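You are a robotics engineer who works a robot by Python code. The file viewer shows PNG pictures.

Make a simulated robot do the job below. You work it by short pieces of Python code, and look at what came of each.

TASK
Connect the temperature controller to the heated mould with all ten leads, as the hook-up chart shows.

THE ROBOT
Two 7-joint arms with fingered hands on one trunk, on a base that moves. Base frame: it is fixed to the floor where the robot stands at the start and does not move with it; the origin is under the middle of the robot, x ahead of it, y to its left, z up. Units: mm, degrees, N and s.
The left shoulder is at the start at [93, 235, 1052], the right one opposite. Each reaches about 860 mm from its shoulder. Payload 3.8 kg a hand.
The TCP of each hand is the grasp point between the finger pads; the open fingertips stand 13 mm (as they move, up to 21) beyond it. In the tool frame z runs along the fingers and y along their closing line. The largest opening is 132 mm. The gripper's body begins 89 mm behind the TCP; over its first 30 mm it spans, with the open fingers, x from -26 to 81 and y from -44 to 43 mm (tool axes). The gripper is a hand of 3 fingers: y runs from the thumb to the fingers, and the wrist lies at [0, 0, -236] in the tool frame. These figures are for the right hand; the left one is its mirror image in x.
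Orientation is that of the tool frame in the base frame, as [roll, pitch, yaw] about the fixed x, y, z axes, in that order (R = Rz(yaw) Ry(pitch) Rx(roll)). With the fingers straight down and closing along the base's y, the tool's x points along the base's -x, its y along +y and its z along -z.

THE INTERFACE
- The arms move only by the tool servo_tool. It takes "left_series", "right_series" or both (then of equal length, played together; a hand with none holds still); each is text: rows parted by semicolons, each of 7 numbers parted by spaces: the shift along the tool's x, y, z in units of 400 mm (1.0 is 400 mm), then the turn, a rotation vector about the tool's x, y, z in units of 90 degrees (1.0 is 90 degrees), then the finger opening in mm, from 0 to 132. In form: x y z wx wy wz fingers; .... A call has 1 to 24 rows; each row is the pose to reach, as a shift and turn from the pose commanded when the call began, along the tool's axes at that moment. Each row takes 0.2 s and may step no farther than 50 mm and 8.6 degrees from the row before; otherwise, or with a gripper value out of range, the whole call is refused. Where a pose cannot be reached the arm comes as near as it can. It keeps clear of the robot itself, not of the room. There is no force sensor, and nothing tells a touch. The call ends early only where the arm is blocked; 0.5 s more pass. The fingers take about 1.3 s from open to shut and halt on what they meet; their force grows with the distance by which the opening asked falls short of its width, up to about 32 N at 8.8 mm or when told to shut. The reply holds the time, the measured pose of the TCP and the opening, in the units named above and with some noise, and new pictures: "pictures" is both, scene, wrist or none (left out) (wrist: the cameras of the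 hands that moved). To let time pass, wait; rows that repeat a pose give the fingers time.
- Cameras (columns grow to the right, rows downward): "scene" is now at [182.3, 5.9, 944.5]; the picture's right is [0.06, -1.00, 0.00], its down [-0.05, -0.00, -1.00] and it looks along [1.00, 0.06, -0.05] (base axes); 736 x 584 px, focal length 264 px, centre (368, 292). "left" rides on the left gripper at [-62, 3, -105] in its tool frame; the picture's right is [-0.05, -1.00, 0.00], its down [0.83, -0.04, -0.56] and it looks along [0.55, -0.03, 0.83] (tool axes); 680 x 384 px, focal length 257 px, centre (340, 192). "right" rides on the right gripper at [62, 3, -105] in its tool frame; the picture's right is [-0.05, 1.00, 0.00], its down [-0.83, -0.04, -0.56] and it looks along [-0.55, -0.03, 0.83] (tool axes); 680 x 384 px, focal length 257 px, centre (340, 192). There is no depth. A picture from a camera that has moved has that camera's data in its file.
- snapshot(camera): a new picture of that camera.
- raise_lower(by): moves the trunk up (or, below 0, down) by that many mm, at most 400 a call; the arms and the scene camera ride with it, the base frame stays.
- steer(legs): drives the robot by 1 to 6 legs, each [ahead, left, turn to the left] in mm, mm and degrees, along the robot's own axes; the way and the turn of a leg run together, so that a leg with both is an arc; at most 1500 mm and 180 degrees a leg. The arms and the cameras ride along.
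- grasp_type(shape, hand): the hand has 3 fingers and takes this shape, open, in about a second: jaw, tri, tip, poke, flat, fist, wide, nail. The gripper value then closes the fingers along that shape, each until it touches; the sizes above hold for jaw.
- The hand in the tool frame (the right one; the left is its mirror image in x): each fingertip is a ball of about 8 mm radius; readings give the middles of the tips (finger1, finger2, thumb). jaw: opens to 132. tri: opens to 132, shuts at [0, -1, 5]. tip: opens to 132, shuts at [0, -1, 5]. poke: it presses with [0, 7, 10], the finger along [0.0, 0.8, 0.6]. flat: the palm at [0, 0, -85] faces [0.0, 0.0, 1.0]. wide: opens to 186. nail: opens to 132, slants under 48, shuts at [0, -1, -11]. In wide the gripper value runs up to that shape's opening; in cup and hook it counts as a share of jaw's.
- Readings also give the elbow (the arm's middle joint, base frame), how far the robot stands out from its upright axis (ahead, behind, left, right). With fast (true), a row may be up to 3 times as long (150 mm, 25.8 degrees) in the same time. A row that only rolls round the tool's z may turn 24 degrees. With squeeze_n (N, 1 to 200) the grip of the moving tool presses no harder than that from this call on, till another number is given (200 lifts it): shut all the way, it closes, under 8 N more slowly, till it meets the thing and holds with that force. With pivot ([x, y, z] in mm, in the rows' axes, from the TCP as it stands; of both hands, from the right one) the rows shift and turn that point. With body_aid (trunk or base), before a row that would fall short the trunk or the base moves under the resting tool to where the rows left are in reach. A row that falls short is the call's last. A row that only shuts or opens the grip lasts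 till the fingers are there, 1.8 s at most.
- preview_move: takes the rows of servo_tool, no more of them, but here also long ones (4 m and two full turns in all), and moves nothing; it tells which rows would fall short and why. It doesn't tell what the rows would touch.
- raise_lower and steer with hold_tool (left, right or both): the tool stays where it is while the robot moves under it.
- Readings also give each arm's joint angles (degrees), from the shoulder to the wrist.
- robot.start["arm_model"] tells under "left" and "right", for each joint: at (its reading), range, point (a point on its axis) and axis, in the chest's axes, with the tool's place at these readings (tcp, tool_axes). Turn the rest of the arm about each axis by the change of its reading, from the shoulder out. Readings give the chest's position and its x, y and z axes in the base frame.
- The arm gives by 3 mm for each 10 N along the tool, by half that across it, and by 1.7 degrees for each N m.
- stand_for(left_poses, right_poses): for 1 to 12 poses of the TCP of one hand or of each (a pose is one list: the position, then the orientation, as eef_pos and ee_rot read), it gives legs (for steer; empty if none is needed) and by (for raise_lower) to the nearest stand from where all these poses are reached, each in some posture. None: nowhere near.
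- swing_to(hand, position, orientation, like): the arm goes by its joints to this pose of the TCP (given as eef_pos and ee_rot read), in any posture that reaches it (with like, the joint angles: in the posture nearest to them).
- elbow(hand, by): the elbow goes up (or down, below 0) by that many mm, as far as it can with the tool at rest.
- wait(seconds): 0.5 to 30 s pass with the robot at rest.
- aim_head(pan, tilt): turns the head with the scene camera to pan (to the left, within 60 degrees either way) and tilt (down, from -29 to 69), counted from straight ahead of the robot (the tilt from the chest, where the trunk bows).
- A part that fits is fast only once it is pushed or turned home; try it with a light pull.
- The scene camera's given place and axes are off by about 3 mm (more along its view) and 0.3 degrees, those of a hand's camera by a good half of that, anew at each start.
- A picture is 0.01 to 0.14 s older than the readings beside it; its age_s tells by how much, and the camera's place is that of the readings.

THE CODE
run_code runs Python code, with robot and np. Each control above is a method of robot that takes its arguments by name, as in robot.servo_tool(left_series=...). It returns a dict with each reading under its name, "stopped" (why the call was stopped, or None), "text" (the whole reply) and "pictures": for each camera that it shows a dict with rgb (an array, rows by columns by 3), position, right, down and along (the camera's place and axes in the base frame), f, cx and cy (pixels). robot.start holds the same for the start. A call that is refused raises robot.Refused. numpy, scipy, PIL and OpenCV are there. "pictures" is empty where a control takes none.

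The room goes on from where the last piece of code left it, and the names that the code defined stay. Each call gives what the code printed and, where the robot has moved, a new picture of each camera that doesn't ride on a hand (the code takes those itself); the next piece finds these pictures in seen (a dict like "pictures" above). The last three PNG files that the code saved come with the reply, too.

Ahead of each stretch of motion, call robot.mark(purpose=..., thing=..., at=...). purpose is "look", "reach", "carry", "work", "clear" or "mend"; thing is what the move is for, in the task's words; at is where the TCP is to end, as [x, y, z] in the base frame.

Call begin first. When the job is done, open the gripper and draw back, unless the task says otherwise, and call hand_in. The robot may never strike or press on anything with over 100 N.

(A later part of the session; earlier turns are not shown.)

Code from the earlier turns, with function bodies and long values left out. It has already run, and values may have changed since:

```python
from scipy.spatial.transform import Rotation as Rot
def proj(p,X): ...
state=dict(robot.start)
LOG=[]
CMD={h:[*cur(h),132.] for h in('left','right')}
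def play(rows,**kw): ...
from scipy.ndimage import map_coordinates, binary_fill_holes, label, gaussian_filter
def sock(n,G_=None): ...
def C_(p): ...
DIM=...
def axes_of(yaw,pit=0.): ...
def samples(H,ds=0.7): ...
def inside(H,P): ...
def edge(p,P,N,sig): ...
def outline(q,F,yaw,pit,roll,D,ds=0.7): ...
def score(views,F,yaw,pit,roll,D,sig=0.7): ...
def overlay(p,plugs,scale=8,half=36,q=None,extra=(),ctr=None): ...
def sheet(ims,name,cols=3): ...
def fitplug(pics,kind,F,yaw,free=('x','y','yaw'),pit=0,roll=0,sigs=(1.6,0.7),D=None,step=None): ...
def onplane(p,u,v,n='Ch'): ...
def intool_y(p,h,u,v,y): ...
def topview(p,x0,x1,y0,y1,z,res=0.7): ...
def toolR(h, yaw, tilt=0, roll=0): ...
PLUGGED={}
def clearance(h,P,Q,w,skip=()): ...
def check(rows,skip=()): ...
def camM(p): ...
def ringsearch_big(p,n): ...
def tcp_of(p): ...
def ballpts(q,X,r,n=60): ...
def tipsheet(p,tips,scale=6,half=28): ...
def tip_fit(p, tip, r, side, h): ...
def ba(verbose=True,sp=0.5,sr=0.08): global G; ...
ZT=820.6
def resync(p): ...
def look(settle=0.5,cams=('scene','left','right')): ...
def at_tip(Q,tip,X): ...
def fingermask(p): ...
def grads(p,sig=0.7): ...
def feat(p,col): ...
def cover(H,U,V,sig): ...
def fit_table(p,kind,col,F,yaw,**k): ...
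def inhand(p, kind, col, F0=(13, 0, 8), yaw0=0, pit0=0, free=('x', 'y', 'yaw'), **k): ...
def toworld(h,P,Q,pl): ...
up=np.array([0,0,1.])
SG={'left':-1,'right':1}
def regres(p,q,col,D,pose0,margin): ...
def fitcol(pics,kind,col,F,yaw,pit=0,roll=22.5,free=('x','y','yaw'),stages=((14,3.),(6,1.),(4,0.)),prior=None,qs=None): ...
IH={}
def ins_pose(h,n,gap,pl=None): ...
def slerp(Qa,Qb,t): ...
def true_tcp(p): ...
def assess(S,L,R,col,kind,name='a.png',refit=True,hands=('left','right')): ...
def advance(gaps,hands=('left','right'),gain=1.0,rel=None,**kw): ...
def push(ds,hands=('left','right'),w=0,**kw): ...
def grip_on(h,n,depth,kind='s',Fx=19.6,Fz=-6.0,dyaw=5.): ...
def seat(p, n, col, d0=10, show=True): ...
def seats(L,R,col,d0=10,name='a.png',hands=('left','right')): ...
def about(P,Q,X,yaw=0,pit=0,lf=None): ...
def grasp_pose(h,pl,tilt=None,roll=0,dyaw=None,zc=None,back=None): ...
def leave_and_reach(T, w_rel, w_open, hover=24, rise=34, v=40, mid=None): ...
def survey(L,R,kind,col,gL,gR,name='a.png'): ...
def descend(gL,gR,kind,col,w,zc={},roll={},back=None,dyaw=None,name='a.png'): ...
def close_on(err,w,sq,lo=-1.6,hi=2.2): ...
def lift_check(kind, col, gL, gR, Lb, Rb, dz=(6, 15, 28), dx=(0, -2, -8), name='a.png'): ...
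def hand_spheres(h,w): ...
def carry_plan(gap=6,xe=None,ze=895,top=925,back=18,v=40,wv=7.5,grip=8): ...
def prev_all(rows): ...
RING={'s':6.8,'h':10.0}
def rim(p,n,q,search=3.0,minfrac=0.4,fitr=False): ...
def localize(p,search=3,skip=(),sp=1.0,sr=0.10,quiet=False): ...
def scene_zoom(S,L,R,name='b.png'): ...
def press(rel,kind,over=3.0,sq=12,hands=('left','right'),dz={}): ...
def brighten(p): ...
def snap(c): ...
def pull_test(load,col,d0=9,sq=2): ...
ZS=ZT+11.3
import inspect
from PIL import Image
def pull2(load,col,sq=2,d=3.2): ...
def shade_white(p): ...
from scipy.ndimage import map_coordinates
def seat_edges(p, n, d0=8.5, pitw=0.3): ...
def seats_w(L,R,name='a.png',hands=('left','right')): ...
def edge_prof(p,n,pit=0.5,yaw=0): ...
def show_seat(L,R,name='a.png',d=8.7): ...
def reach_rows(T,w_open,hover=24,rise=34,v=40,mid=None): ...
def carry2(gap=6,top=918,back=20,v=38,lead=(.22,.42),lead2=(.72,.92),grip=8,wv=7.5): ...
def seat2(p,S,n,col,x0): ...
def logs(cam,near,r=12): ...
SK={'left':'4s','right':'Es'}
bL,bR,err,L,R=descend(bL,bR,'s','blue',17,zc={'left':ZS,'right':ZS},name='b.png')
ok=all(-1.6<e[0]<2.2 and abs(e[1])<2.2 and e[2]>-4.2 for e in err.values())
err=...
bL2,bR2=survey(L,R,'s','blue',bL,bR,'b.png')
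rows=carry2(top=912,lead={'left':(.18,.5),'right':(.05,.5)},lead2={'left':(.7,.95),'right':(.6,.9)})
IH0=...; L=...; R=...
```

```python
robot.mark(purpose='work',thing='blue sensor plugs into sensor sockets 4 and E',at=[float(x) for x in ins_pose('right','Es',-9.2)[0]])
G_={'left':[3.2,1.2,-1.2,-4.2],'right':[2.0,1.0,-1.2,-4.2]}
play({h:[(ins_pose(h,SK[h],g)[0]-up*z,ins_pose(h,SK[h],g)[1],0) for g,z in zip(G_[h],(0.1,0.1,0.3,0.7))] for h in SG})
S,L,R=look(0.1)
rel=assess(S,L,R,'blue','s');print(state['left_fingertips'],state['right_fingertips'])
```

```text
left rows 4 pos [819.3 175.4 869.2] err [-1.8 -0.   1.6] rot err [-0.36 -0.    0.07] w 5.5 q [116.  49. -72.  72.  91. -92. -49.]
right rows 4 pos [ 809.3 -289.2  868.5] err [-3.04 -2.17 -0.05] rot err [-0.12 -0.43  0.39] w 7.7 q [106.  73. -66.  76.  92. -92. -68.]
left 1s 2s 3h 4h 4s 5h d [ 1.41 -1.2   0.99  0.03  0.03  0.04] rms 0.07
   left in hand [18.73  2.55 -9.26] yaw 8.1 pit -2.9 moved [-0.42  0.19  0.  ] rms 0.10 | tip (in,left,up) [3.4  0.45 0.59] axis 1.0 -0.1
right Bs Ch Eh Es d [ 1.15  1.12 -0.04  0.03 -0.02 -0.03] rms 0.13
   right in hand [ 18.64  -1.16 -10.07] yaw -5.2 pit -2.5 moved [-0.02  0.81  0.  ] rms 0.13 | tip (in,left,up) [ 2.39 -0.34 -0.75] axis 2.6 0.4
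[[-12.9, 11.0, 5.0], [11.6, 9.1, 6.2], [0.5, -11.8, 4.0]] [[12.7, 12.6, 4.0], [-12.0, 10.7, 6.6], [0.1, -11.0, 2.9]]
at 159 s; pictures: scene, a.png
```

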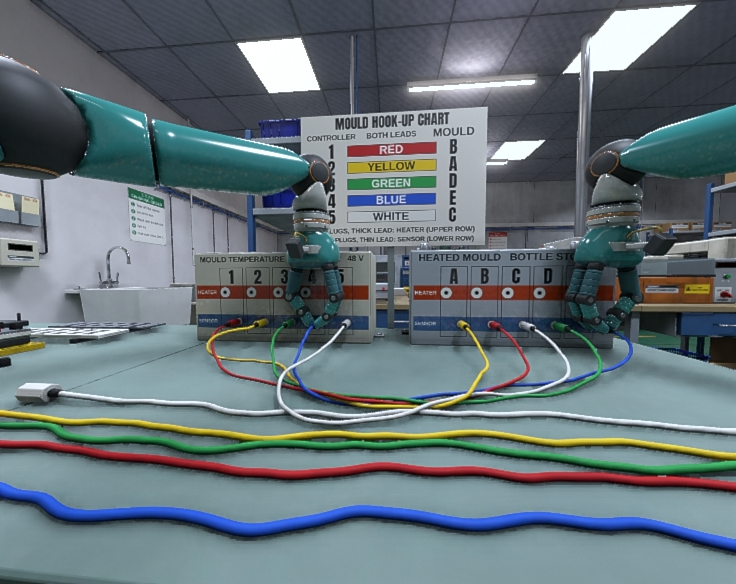

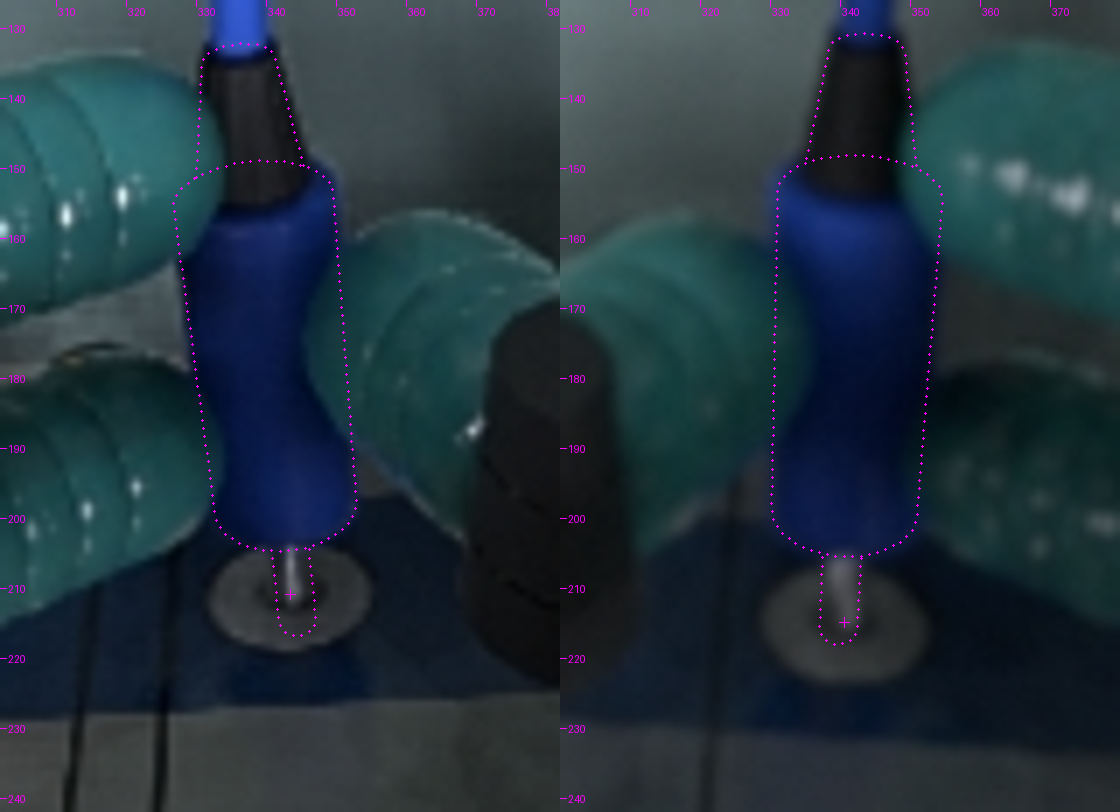

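```python
IH['right']=IH0['right'];IH['left']=(IH['left'][0],7.4)+IH['left'][2:]
G_={'left':[5.0,7.5,10.2,12.4],'right':[3.6,6.5,9.5,11.6]}
rows={h:[(ins_pose(h,SK[h],-g)[0]-up*z,ins_pose(h,SK[h],-g)[1],0) for g,z in zip(G_[h],(0.8,1.2,1.4,1.4) if h=='left' else (.5,.8,1.,1.))] for h in SG}
for h in SG: print(h,[np.round(r[0]-CMD[h][0],1) for r in rows[h]])
play(rows,squeeze_n=10);aim={h:rows[h][-1][0] for h in SG}
S,L,R=look(0.1)
d=seats(L,R,'blue',9);load={h:(aim[h]-CMD[h][0])@sock(SK[h])[1] for h in aim};print(load,state['left_fingertips'],state['right_fingertips'])
for p in(L,R): print(edge_prof(p,SK[p['cam']]))
```

```text
left [array([ 1.6, -0.2, -1.4]), array([ 4.1, -0.2, -1.8]), array([ 6.8, -0.3, -2. ]), array([ 9. , -0.3, -2. ])]
right [array([2. , 1.6, 0.5]), array([4.9, 1.5, 0.2]), array([7.9, 1.5, 0. ]), array([10. ,  1.4,  0. ])]
left rows 4 pos [824.8 174.1 868.3] err [-4.89 -0.98  1.38] rot err [-0.13  0.27  0.09] w 6.2 q [116.  47. -72.  69.  91. -92. -51.]
right rows 4 pos [ 817.2 -288.6  868.3] err [-3.35 -1.22  0.01] rot err [ 0.28  0.22 -0.09] w 8.0 q [107.  71. -66.  72.  92. -93. -69.]
left 1s 2s 3h 4s 5h d [ 3.24  0.92 -0.57 -0.    0.11  0.06] rms 0.06
   left 4s depth 6.9 of 13, yaw 1.7, pitch 0.8 F in hand [17.49  2.72 -8.12]
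right Bs Ch Eh Es d [ 1.    0.17  1.1   0.04 -0.02 -0.08] rms 0.12
   right Es depth 8.2 of 13, yaw 1.5, pitch 0.5 F in hand [17.74 -0.88 -9.76]
{'left': np.float64(4.160053555075519), 'right': np.float64(3.103157751111683)} [[-12.0, 10.7, 4.2], [11.7, 10.1, 5.3], [-1.1, -11.1, 3.7]] [[12.8, 12.2, 3.3], [-12.6, 11.1, 4.4], [0.1, -11.0, 2.9]]
(array([7. , 6.4, 5.6]), array([0.67, 0.65, 1.12], dtype=float32))
(array([8. , 7.7, 7.4]), array([0.45, 0.44, 0.84], dtype=float32))
at 161 s; pictures: scene, a.png
```

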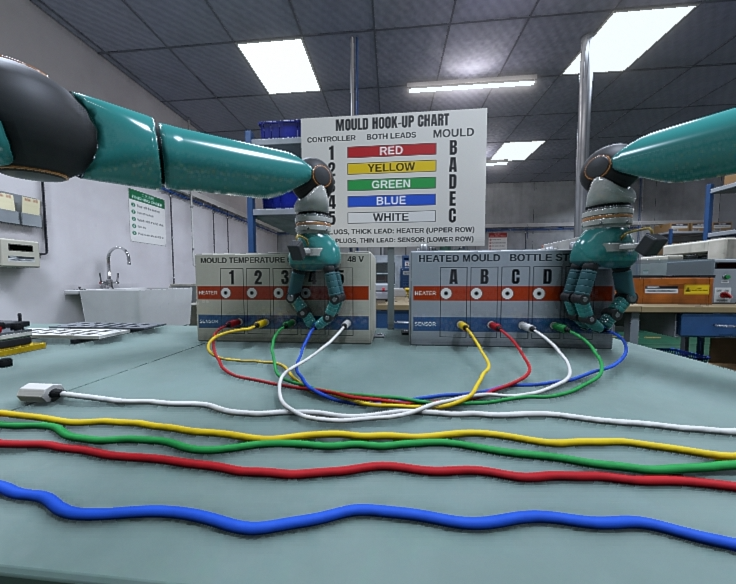

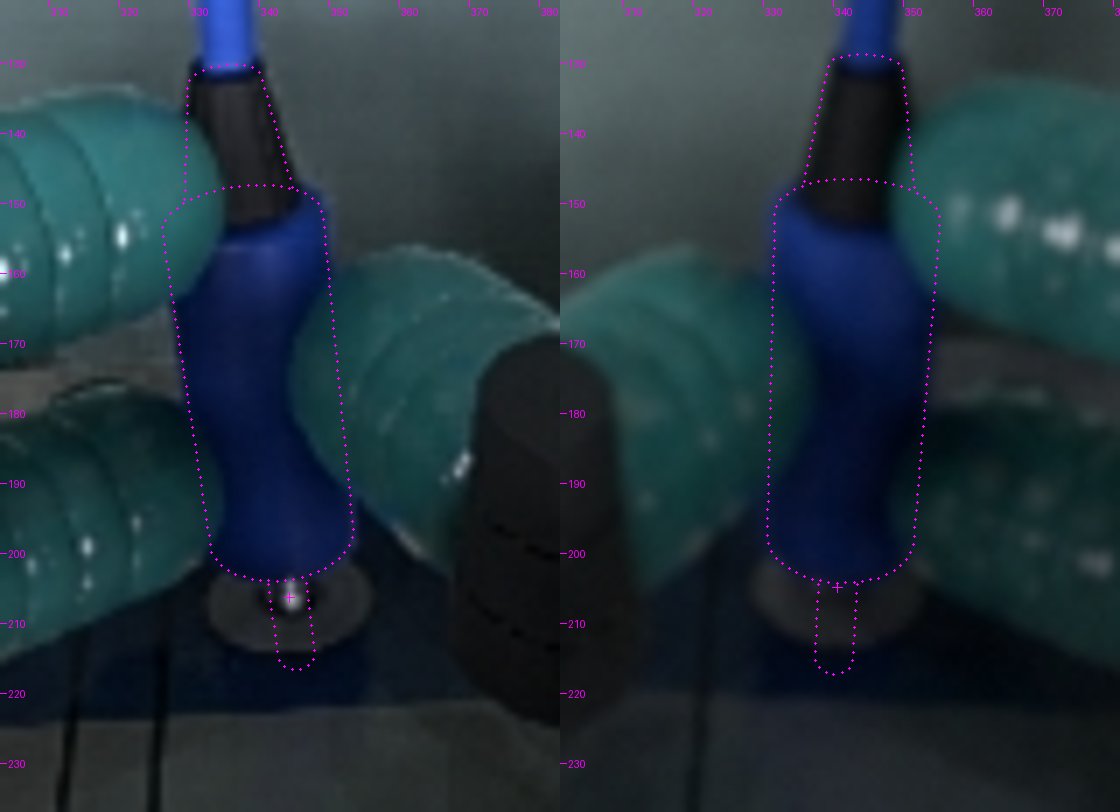

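```python
rows={}
for h,dd in(('left',2.6),('right',2.0)):
    X,nr,lf=sock(SK[h]);P,Q,_=CMD[h];rows[h]=[(P+nr*dd*t+lf*0.6*min(1,2*t),Q,0) for t in(.5,1)];aim[h]=aim[h]+nr*dd
play(rows,squeeze_n=11)
S,L,R=look(0.1)
d=seats(L,R,'blue',9);load={h:(aim[h]-CMD[h][0])@sock(SK[h])[1] for h in aim};print(load,state['left_fingertips'],state['right_fingertips'])
for p in(L,R): print(edge_prof(p,SK[p['cam']]))
```

```text
left rows 2 pos [826.4 174.7 868.2] err [-1.73 -0.51  0.98] rot err [ 0.14  0.25 -0.07] w 6.4 q [116.  47. -72.  68.  91. -92. -51.]
right rows 2 pos [ 816.9 -287.2  869.9] err [-2.54  0.32  0.85] rot err [ 0.07 -0.09 -0.08] w 8.3 q [107.  70. -66.  72.  92. -93. -69.]
left 1s 2s 3h 4s 5h d [ 1.57 -0.59 -0.    0.01 -0.01 -0.02] rms 0.08
   left 4s depth 8.1 of 13, yaw 1.6, pitch 0.7 F in hand [17.26  2.43 -8.13]
right Bs Ch Eh d [ 1.07  0.2   0.82  0.03 -0.04 -0.08] rms 0.10
   right Es depth 9.2 of 13, yaw 0.9, pitch 0.4 F in hand [17.35 -1.21 -9.82]
{'left': np.float64(5.3410548861964), 'right': np.float64(3.7274453533535667)} [[-12.0, 10.7, 4.2], [11.7, 10.1, 5.3], [-1.1, -11.1, 3.7]] [[12.8, 12.2, 3.3], [-12.1, 10.2, 5.2], [0.1, -11.0, 2.9]]
(array([8. , 7.4, 6.9]), array([0.53, 0.62, 1.14], dtype=float32))
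(array([8.8, 8.7, 8.8]), array([0.46, 0.44, 0.75], dtype=float32))
at 162 s; pictures: scene, a.png
```

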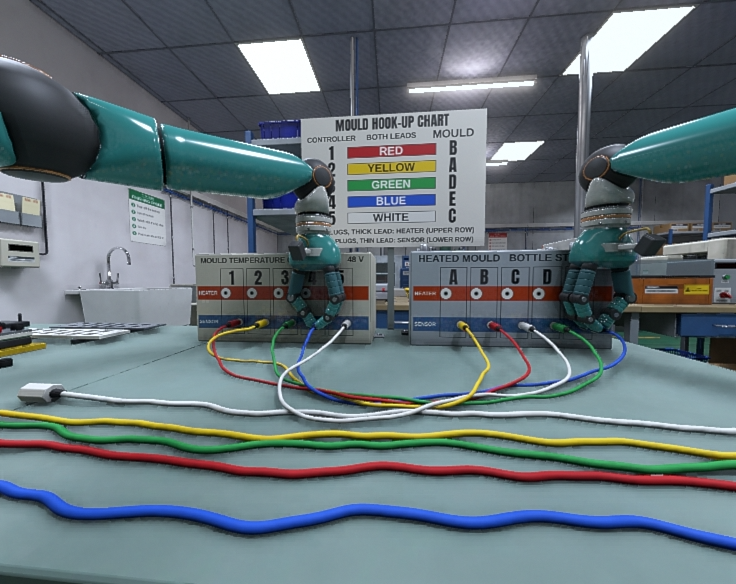

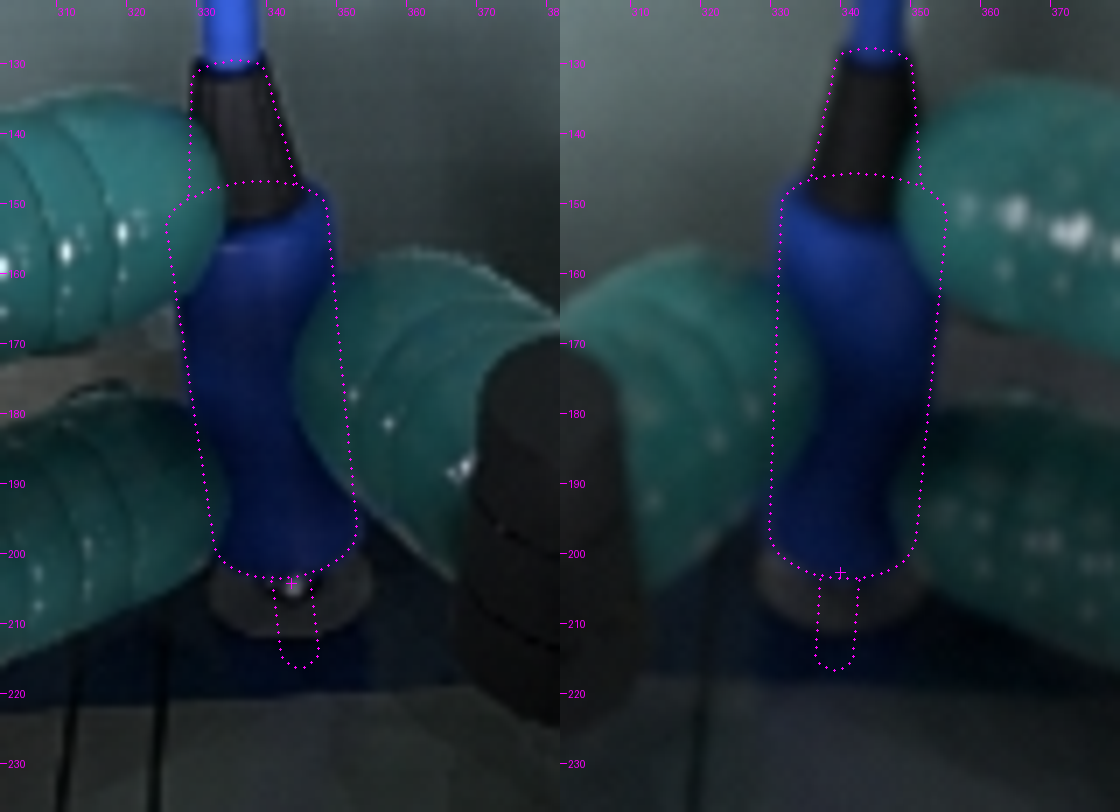

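```python
for h in SG: print(h,clearance(h,CMD[h][0],CMD[h][1],7),(sock(SK[h])[0]-CMD[h][0])@sock(SK[h])[1],CMD[h][1][:,2])
Image.fromarray(np.concatenate([L['rgb'],R['rgb']],0)).resize((1020,1152),Image.LANCZOS).save('b.png')
Image.fromarray(S['rgb'][190:350,250:380]).resize((780,960),Image.LANCZOS).save('c.png')
```

```text
left {'table': np.float64(33.13460842530333), 'ctl': np.float64(-2.182974788624602), 'mould': np.float64(115.25087736400245), 'plugs': np.float64(16.848969097304167)} 22.680879659825305 [ 0.04 -0.   -1.  ]
right {'table': np.float64(35.05701706967898), 'ctl': np.float64(317.7130089914572), 'mould': np.float64(-3.841562899476614), 'plugs': np.float64(19.15890695426302)} 21.488814216460423 [ 0.04  0.   -1.  ]
at 162 s; pictures: b.png, c.png
```

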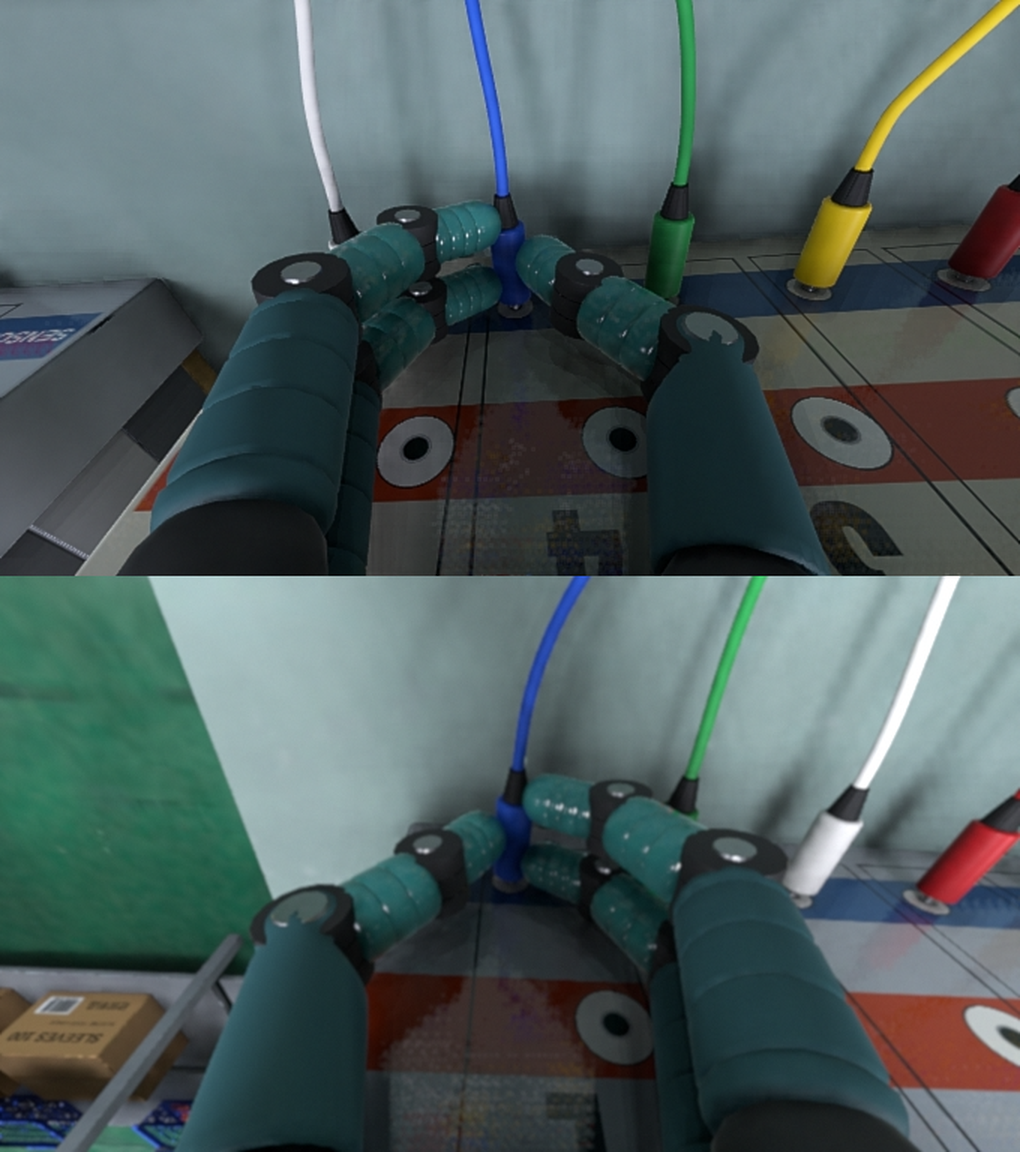

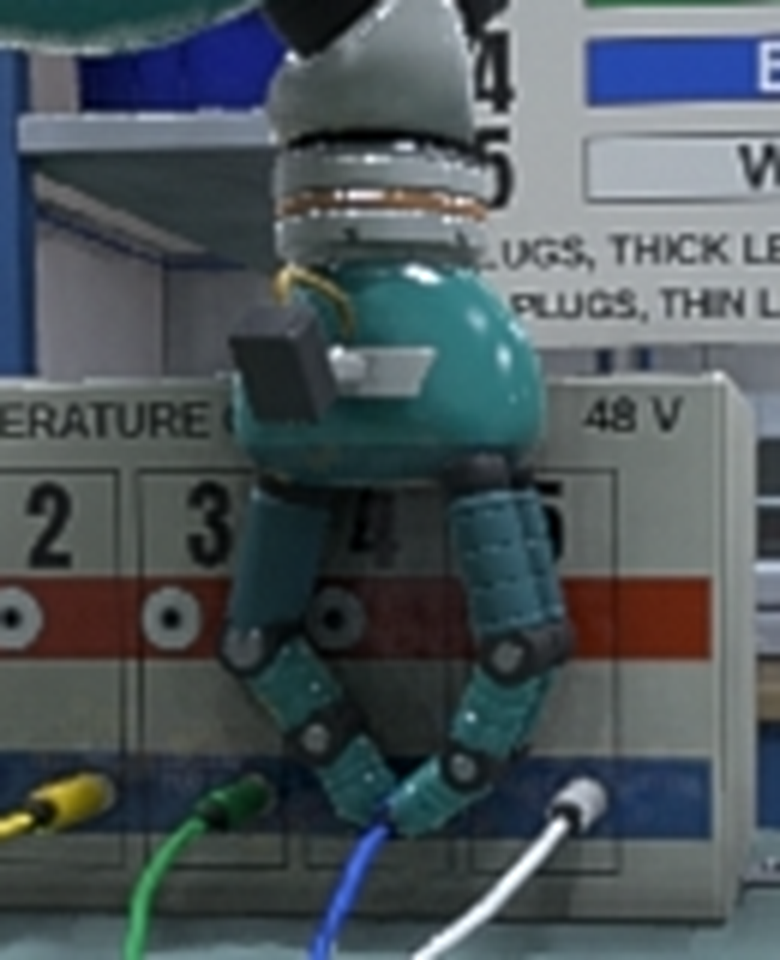

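```python
h='left';X,nr,lf=sock(SK[h]);P,Q,_=CMD[h]
Rm=lambda a:Rot.from_rotvec(-lf*np.radians(a)).as_matrix()
print((Rm(3)@Q)[:,2],clearance(h,P,Rm(3)@Q,7))
play({h:[(P-nr*0.4,Rm(1.7)@Q,0),(P-nr*0.4-up*0.3,Rm(3.2)@Q,0)]});aim[h]=aim[h]-nr*0.4
S,L,R=look(0.1)
d=seats(L,R,'blue',9);load={h:(aim[h]-CMD[h][0])@sock(SK[h])[1] for h in aim};print(load)
for p in(L,R): print(edge_prof(p,SK[p['cam']]))
```

```text
[ 0.1 -0.  -1. ] {'table': np.float64(32.4547739368187), 'ctl': np.float64(3.6749665228522765), 'mould': np.float64(115.6328039279103), 'plugs': np.float64(17.114133317805255)}
left rows 2 pos [826.2 174.9 868.4] err [-0.34 -0.03  1.39] rot err [ 0.03 -0.11 -0.24] w 6.4 q [116.  49. -72.  74.  89. -90. -49.]
left 1s 2s 3h 4h 4s 5h d [ 0.74 -0.85  0.74  0.05 -0.02 -0.1 ] rms 0.06
   left 4s depth 8.4 of 13, yaw 1.4, pitch 0.9 F in hand [17.34  2.48 -9.45]
right Bs Ch Eh d [ 1.05  0.25  0.81  0.02 -0.04 -0.07] rms 0.09
   right Es depth 9.3 of 13, yaw 1.0, pitch 0.5 F in hand [17.16 -1.21 -9.73]
{'left': np.float64(5.208998542167904), 'right': np.float64(3.497154869435159)}
(array([8.1, 6.2, 7. ]), array([0.64, 0.46, 1.34], dtype=float32))
(array([9. , 8.7, 8.7]), array([0.5 , 0.49, 0.77], dtype=float32))
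at 162 s; pictures: scene, a.png
```

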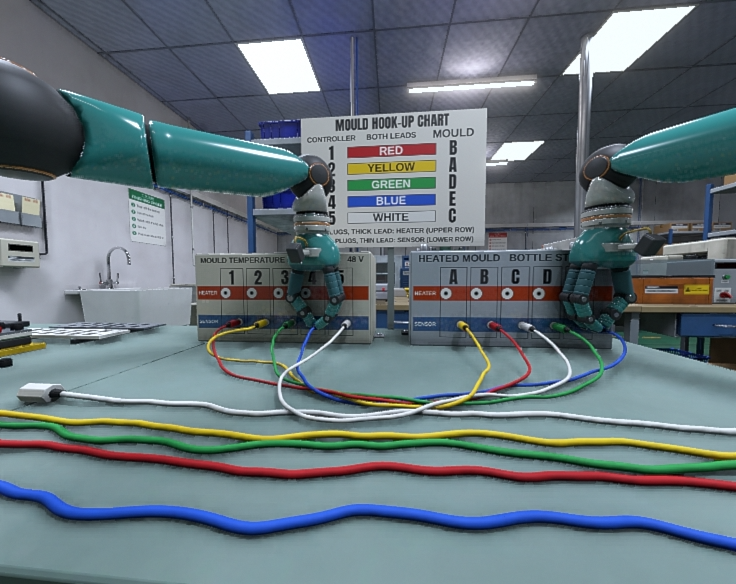

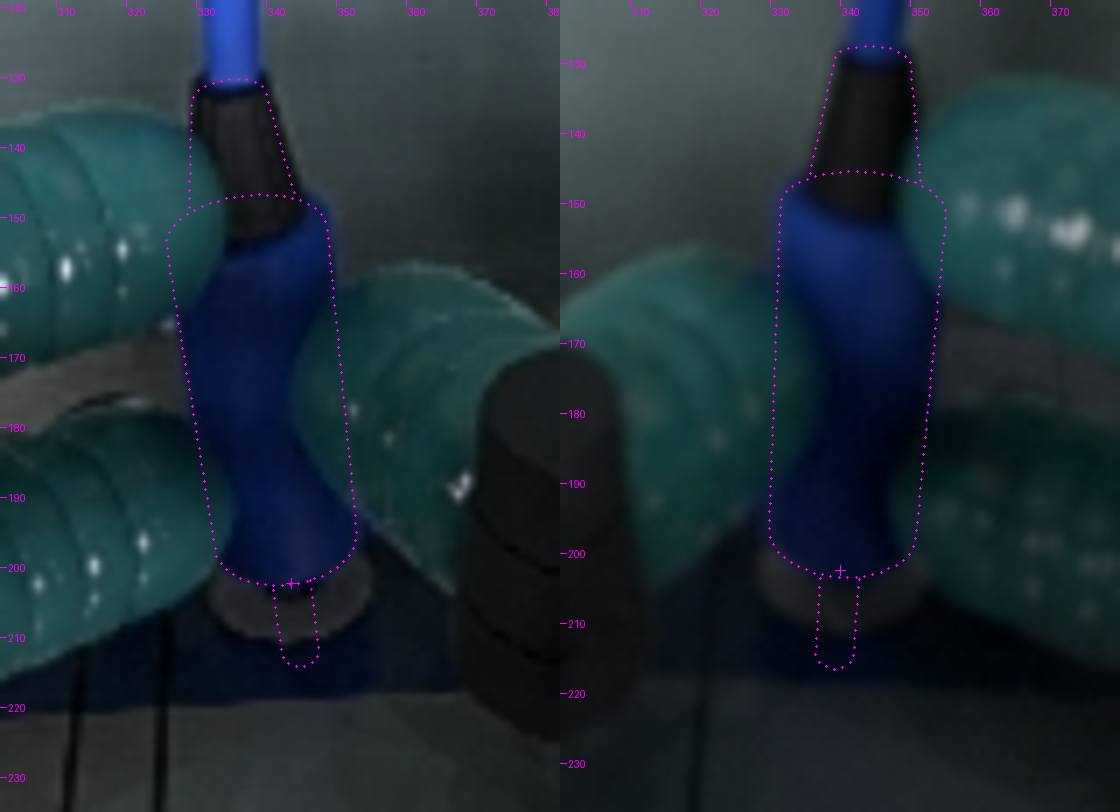

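```python
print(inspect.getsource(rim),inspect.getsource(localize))
def ring_depth(p,n,R0=None,pit=0.5):
    # depth of the plug measured against the visible arc of its own socket ring
    kind=n[1];X,nr,lf=sock(n);q=C_(p);D=DIM[kind];R0=R0 or RING[kind]
    lum=gaussian_filter(np.log(p['rgb'].astype(np.float32)+8),(0.6,0.6,0))
    def e(a,dd):
        g=lambda z:np.array([map_coordinates(lum[...,c],[z[:,1]-.5,z[:,0]-.5],order=1) for c in range(3)])
        return np.linalg.norm((g(a-dd*.9)-g(a+dd*.9)).mean(1))
    th=np.radians(np.arange(-60,61,5))[:,None];rad=np.cos(th)*up+np.sin(th)*lf;zs=np.arange(-2,2.01,.1);o=[]
    for z in zs:
        a=proj(q,X+up*z+R0*rad);dd=proj(q,X+up*z+(R0+1)*rad)-a;o.append(e(a,dd/np.linalg.norm(dd,axis=1,keepdims=True)))
    z=zs[np.argmax(o)];X=X+up*z;ys=np.degrees(np.arctan2(nr[1],nr[0]));f,l,u=axes_of(ys,pit);ds=np.arange(3,13,.1);o=[]
    th=np.radians(np.r_[-60:-29:5,30:61:5])[:,None]
    for d in ds:
        Pa=X-f*(D['pin']-d)+D['r']*(np.cos(th)*u+np.sin(th)*l);a=proj(q,Pa);dd=proj(q,Pa+f)-a;o.append(e(a,dd/np.linalg.norm(dd,axis=1,keepdims=True)))
    return round(ds[np.argmax(o)],1),round(z,1)
RING={'s':6.5,'h':11.}
for i,p in enumerate(LOG):
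    if i<170 or p['cam']=='scene': continue
    P=tcp_of(p)[0]
    for n in ('5s','Cs','2s','As','4s','Es'):
        X=sock(n)[0]
        if abs(P[1]-X[1])<5 and X[0]-P[0]<29 and (n[0] in '12345')==(p['cam']=='left'):
            localize(p,skip=(n,)) if 'dq' not in p and False else None
            print(i,n,'t %.0f'%p['state'].get('time',0),ring_depth(p,n))
```

```text
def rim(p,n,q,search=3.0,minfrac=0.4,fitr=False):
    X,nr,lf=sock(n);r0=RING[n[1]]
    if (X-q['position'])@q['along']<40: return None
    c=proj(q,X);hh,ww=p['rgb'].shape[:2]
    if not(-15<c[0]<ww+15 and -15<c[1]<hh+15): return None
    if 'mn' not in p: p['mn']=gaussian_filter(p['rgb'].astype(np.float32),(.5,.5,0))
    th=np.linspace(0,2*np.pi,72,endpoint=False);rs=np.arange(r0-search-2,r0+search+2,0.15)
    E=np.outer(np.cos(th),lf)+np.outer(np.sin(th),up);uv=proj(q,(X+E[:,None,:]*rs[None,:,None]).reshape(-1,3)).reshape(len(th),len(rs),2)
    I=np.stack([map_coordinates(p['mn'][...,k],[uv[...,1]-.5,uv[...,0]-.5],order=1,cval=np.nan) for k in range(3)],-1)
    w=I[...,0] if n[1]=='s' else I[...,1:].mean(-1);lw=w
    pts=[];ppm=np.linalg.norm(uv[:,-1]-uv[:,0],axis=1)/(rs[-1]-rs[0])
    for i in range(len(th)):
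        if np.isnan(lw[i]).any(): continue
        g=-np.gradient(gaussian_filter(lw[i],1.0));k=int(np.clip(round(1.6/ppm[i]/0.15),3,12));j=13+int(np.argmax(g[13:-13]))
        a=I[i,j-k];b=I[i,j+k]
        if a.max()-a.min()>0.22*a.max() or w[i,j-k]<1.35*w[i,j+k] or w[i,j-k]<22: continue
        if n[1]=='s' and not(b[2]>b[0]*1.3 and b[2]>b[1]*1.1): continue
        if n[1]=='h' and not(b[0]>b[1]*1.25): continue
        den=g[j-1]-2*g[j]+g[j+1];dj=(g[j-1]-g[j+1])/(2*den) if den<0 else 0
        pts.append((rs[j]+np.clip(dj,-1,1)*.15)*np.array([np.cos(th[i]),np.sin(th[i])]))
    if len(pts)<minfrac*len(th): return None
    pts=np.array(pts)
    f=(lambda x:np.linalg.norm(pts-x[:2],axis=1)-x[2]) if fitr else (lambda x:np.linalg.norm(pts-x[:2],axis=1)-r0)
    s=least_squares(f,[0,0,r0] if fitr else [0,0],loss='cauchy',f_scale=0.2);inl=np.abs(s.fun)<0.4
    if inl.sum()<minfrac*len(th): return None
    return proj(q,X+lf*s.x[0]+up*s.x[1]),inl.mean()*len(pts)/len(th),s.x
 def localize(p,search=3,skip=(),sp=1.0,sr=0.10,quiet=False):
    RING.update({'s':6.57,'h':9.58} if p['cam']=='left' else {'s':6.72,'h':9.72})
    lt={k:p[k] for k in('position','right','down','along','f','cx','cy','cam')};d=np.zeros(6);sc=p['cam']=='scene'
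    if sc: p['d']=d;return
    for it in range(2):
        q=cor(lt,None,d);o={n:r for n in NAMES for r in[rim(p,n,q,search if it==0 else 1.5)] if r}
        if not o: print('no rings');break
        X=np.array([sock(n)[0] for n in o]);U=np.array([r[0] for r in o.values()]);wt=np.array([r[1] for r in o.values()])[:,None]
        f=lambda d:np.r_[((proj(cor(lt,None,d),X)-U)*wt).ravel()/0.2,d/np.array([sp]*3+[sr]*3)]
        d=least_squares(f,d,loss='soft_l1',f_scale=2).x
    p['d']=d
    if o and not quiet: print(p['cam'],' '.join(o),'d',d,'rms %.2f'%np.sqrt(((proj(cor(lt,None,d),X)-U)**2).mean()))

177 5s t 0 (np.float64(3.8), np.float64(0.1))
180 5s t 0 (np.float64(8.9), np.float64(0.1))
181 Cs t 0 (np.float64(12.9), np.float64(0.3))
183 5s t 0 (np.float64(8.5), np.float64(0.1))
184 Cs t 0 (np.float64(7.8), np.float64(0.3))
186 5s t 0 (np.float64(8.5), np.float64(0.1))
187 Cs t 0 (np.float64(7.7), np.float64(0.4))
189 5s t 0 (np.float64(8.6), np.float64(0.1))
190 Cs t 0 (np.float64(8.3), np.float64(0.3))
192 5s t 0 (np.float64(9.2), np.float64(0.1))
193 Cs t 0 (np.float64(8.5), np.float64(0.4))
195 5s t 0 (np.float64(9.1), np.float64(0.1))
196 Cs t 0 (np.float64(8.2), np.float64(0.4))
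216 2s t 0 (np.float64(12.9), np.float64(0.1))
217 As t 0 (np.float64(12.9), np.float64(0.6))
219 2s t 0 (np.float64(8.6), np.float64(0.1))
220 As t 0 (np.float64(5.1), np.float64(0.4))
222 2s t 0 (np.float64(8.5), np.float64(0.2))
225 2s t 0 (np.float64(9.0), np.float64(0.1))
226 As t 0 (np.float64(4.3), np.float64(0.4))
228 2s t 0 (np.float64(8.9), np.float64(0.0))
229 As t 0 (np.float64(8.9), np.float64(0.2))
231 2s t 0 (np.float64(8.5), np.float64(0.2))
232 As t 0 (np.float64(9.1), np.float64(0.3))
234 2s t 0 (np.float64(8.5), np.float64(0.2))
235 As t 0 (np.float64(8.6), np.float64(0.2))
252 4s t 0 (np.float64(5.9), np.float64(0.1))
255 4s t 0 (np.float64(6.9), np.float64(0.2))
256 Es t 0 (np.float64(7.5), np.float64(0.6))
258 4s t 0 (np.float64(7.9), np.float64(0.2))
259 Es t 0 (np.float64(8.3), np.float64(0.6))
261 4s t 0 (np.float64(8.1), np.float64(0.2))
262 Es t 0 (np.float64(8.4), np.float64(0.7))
at 162 s; pictures: none, as the robot has not moved
```

```python
h='left';X,nr,lf=sock(SK[h]);P,Q,_=CMD[h];Rz_=lambda a:Rot.from_rotvec(up*np.radians(a)).as_matrix()
play({h:[(P+lf*0.7-up*0.3,Rz_(-1.2)@Q,0),(P+lf*1.0+nr*0.9-up*0.5,Rz_(-1.8)@Q,0)]});aim[h]=aim[h]+nr*0.9
S,L,R=look(0.1)
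d=seats(L,R,'blue',9);load={h:(aim[h]-CMD[h][0])@sock(SK[h])[1] for h in aim};print(load)
for p in(L,R): print(edge_prof(p,SK[p['cam']]),ring_depth(p,SK[p['cam']],6.5))
```

```text
left rows 2 pos [826.4 174.8 868. ] err [-1.2  -1.15  0.92] rot err [-0.03  0.33  0.1 ] w 6.8 q [116.  49. -72.  73.  89. -90. -51.]
left 1s 2s 3h 4s 5h d [ 3.15 -0.6  -0.45  0.01  0.06  0.02] rms 0.04
   left 4s depth 8.4 of 13, yaw 0.5, pitch 0.8 F in hand [16.75  2.31 -8.93]
right Bs Ch Eh d [ 1.09  0.24  0.72  0.02 -0.05 -0.08] rms 0.09
   right Es depth 9.4 of 13, yaw 1.2, pitch 0.5 F in hand [17.38 -1.14 -9.86]
{'left': np.float64(5.471847352145406), 'right': np.float64(3.585621408407786)}
(array([8.2, 6.3, 7. ]), array([0.68, 0.49, 1.4 ], dtype=float32)) (np.float64(8.0), np.float64(0.2))
(array([8.9, 8.8, 8.8]), array([0.48, 0.42, 0.79], dtype=float32)) (np.float64(8.4), np.float64(0.7))
at 163 s; pictures: scene, a.png
```

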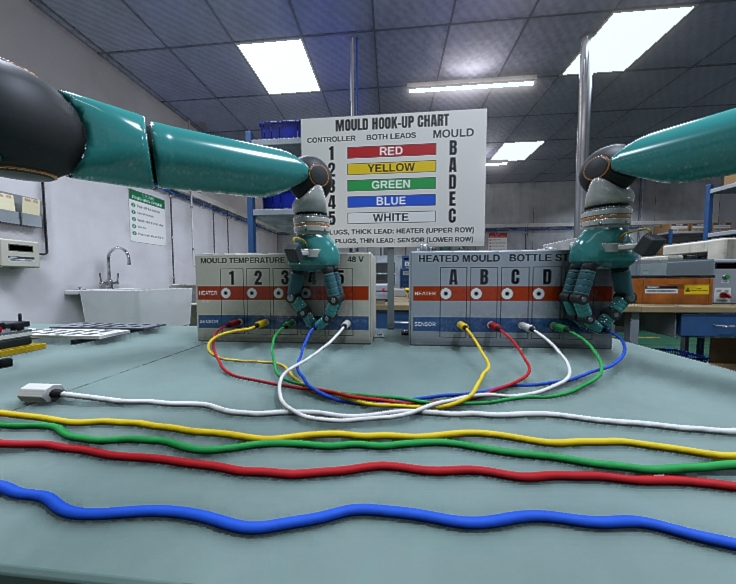

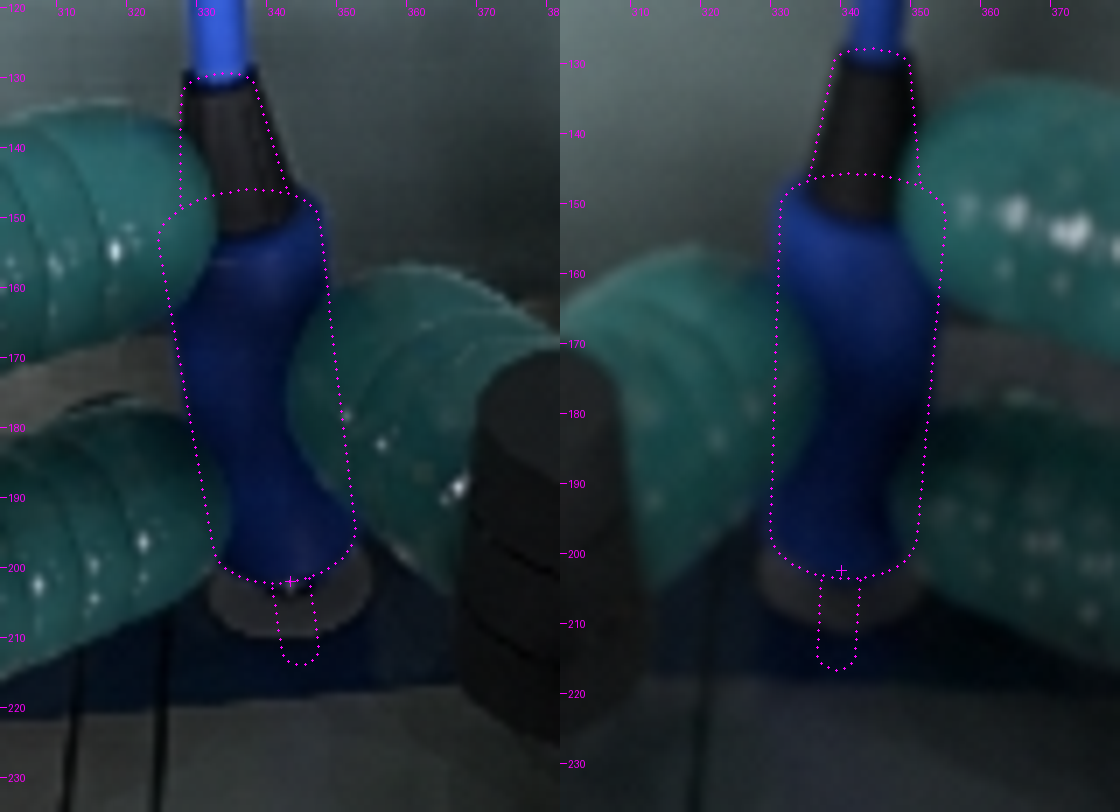

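```python
load={'left':5.0,'right':3.5}
S,L,R=pull2(load,'blue sensor',d=2.6)
d=seats(L,R,'blue',8.7,name='b.png')
for p in(L,R): print(edge_prof(p,SK[p['cam']]),ring_depth(p,SK[p['cam']],6.5))
```

```text
left rows 1 pos [826.  174.9 868.4] err [-2.13 -0.73  1.16] rot err [-0.02 -0.32  0.11] w 6.7 q [116.  49. -72.  74.  89. -90. -50.]
right rows 1 pos [ 817.4 -287.8  868.2] err [-2.36 -0.01 -0.93] rot err [ 0.16 -0.17 -0.15] w 7.6 q [106.  71. -66.  73.  92. -93. -69.]
left rows 2 pos [826.2 174.1 868.4] err [ 0.67 -1.58  1.16] rot err [-0.15 -0.5  -0.  ] w 6.8 q [116.  50. -72.  74.  89. -90. -50.]
right rows 2 pos [ 817.  -287.8  868.2] err [-0.16 -0.07 -0.93] rot err [ 0.08 -0.38 -0.15] w 7.6 q [106.  71. -66.  73.  92. -93. -68.]
left 1s 2s 3h 4s 5h d [ 2.23  0.28  0.47  0.02 -0.03 -0.02] rms 0.11
   left 4s depth 8.5 of 13, yaw 0.3, pitch 1.1 F in hand [17.35  2.57 -9.42]
right Bs Ch Eh d [ 1.02  0.47  0.72  0.01 -0.05 -0.07] rms 0.07
   right Es depth 8.6 of 13, yaw 0.1, pitch 0.5 F in hand [17.26 -1.71 -9.37]
(array([8.3, 7.9, 7.1]), array([0.68, 0.7 , 1.25], dtype=float32)) (np.float64(8.0), np.float64(0.3))
(array([8.4, 8.2, 8. ]), array([0.46, 0.71, 0.8 ], dtype=float32)) (np.float64(8.0), np.float64(0.5))
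at 164 s; pictures: scene, b.png
```

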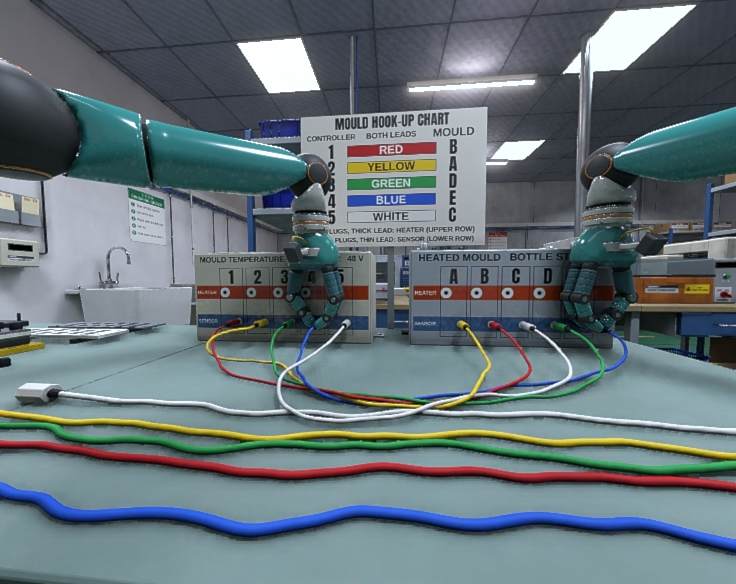

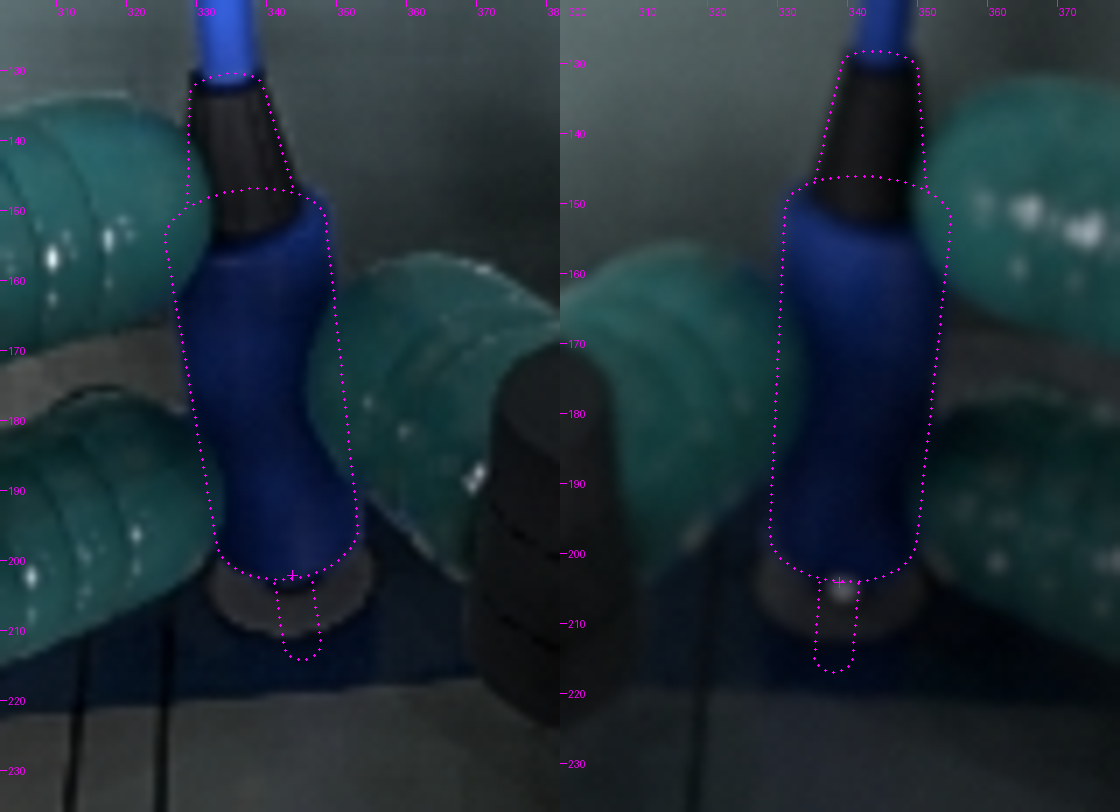

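```python
robot.mark(purpose='clear',thing='blue sensor plugs: let go',at=[float(x) for x in CMD['right'][0]])
push([0],w=19,squeeze_n=200);S,L,R=look(0.2);d=seats(L,R,'blue',8.7)
for p in(L,R): print(edge_prof(p,SK[p['cam']]),ring_depth(p,SK[p['cam']],6.5))
for p,n,c in((L,'3s','green'),(L,'2s','yellow'),(L,'1s','red'),(R,'Bs','red'),(R,'As','yellow')):
    print(n,seat(p,n,c,9)[0],edge_prof(p,n)[0])
topview(S,450,880,-450,560,ZT+3,0.8).save('b.png')
```

```text
left rows 1 pos [827.5 176.7 865.1] err [ 0.77  1.24 -2.36] rot err [-0.04  0.09 -0.06] w 18.2 q [116.  50. -72.  74.  89. -90. -50.]
right rows 1 pos [ 815.6 -287.5  866.8] err [-2.57 -0.41 -1.81] rot err [-0.05 -0.07  0.03] w 18.2 q [106.  71. -66.  73.  92. -93. -68.]
left 1s 2s 3h 4s 5h d [ 1.28 -0.36  0.51  0.02  0.05  0.06] rms 0.07
   left 4s depth 8.8 of 13, yaw -0.2, pitch 1.1 F in hand [16.87  1.44 -6.56]
right Bs Ch Eh d [ 0.72 -0.97  1.28  0.04 -0.02 -0.06] rms 0.09
   right Es depth 8.9 of 13, yaw -0.3, pitch 1.1 F in hand [17.73 -1.64 -8.33]
(array([8.4, 8. , 7.4]), array([0.69, 0.72, 1.29], dtype=float32)) (np.float64(8.2), np.float64(0.2))
(array([8.2, 7.7, 8. ]), array([0.36, 0.66, 0.82], dtype=float32)) (np.float64(7.6), np.float64(0.8))
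3s [ 8.68 -0.37  0.41] [4.3 7.9 7.6]
2s [ 8.32 -0.44  0.67] [8.4 7.3 7.5]
1s [ 8.25  0.08 -0.2 ] [ 8.4 11.9  3. ]
Bs [ 8.68 -3.69  0.55] [ 8.1  7.  10. ]
Traceback (most recent call last):
  File "code120", line 5, in <module>
    print(n,seat(p,n,c,9)[0],edge_prof(p,n)[0])
            ~~~~^^^^^^^^^
  File "code51", line 17, in seat
    rs=regres(p,q,col,D,pose(x),mg);f=lambda x:np.r_[rs(pose(x),sg),x[2]*1.0]
  File "code40", line 5, in regres
    V,U=np.mgrid[v0:v1,u0:u1];U=U.ravel()+.5;V=V.ravel()+.5;k=cover(H,U,V,margin/2.)>0.03
        ~~~~~~~~^^^^^^^^^^^^^
ValueError: negative dimensions are not allowed
at 166 s; pictures: scene, a.png
```

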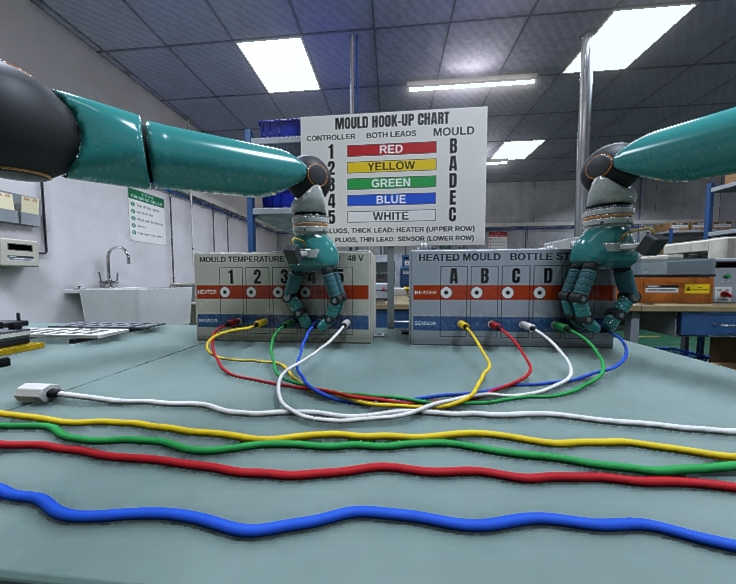

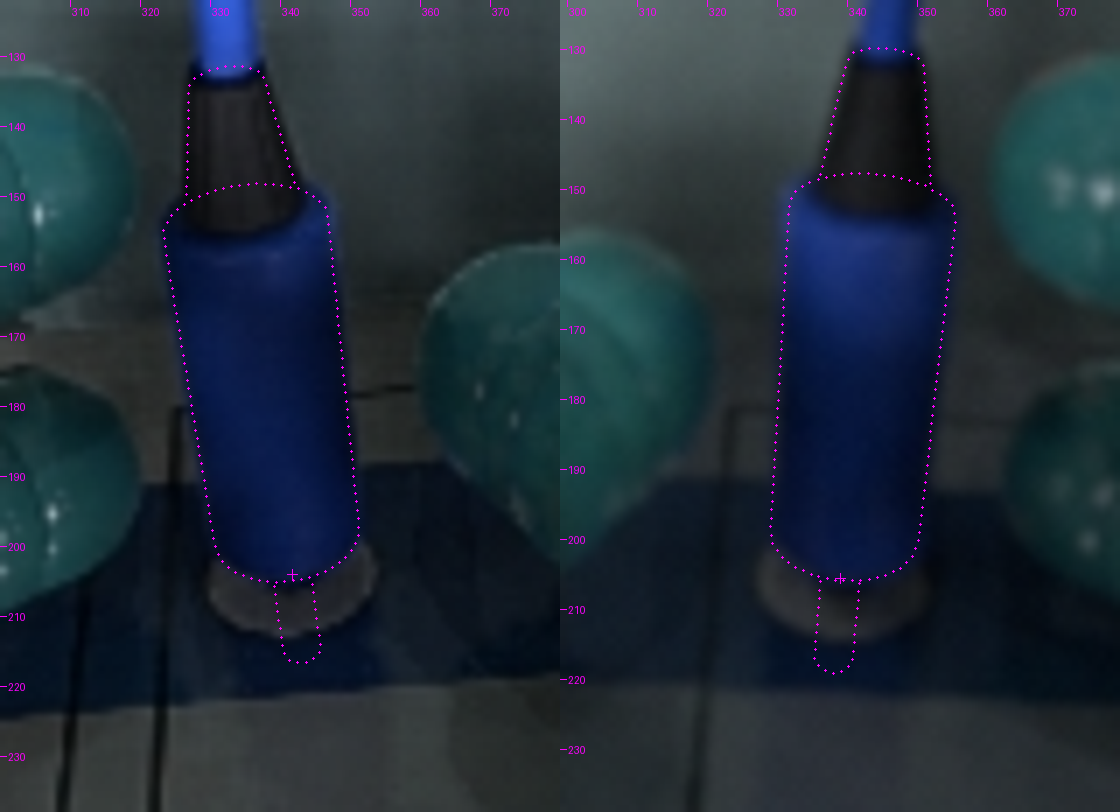

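```python
PLUGGED.update({'4s':'blue','Es':'blue'})
pR=logs('right',np.array([614,-211,860.]))[-1];pL=logs('left',np.array([670,393,859.]))[-1];pL2=logs('left',np.array([638,351,858.]))[0];pR2=logs('right',np.array([641,-313,860.]),8)[-1];pL3=logs('left',np.array([724,489,857.]),6)[0]
sheet([topview(pL,460,640,290,540,ZT+5,0.4),topview(pR,460,640,-390,-140,ZT+5,0.4),topview(pL2,460,640,290,540,ZT+5,0.4),topview(pR2,460,640,-390,-140,ZT+5,0.4)],'a.png',2)
topview(S,450,760,-300,460,ZT+3,0.55).save('b.png')
```

```text
at 166 s; pictures: a.png, b.png
```

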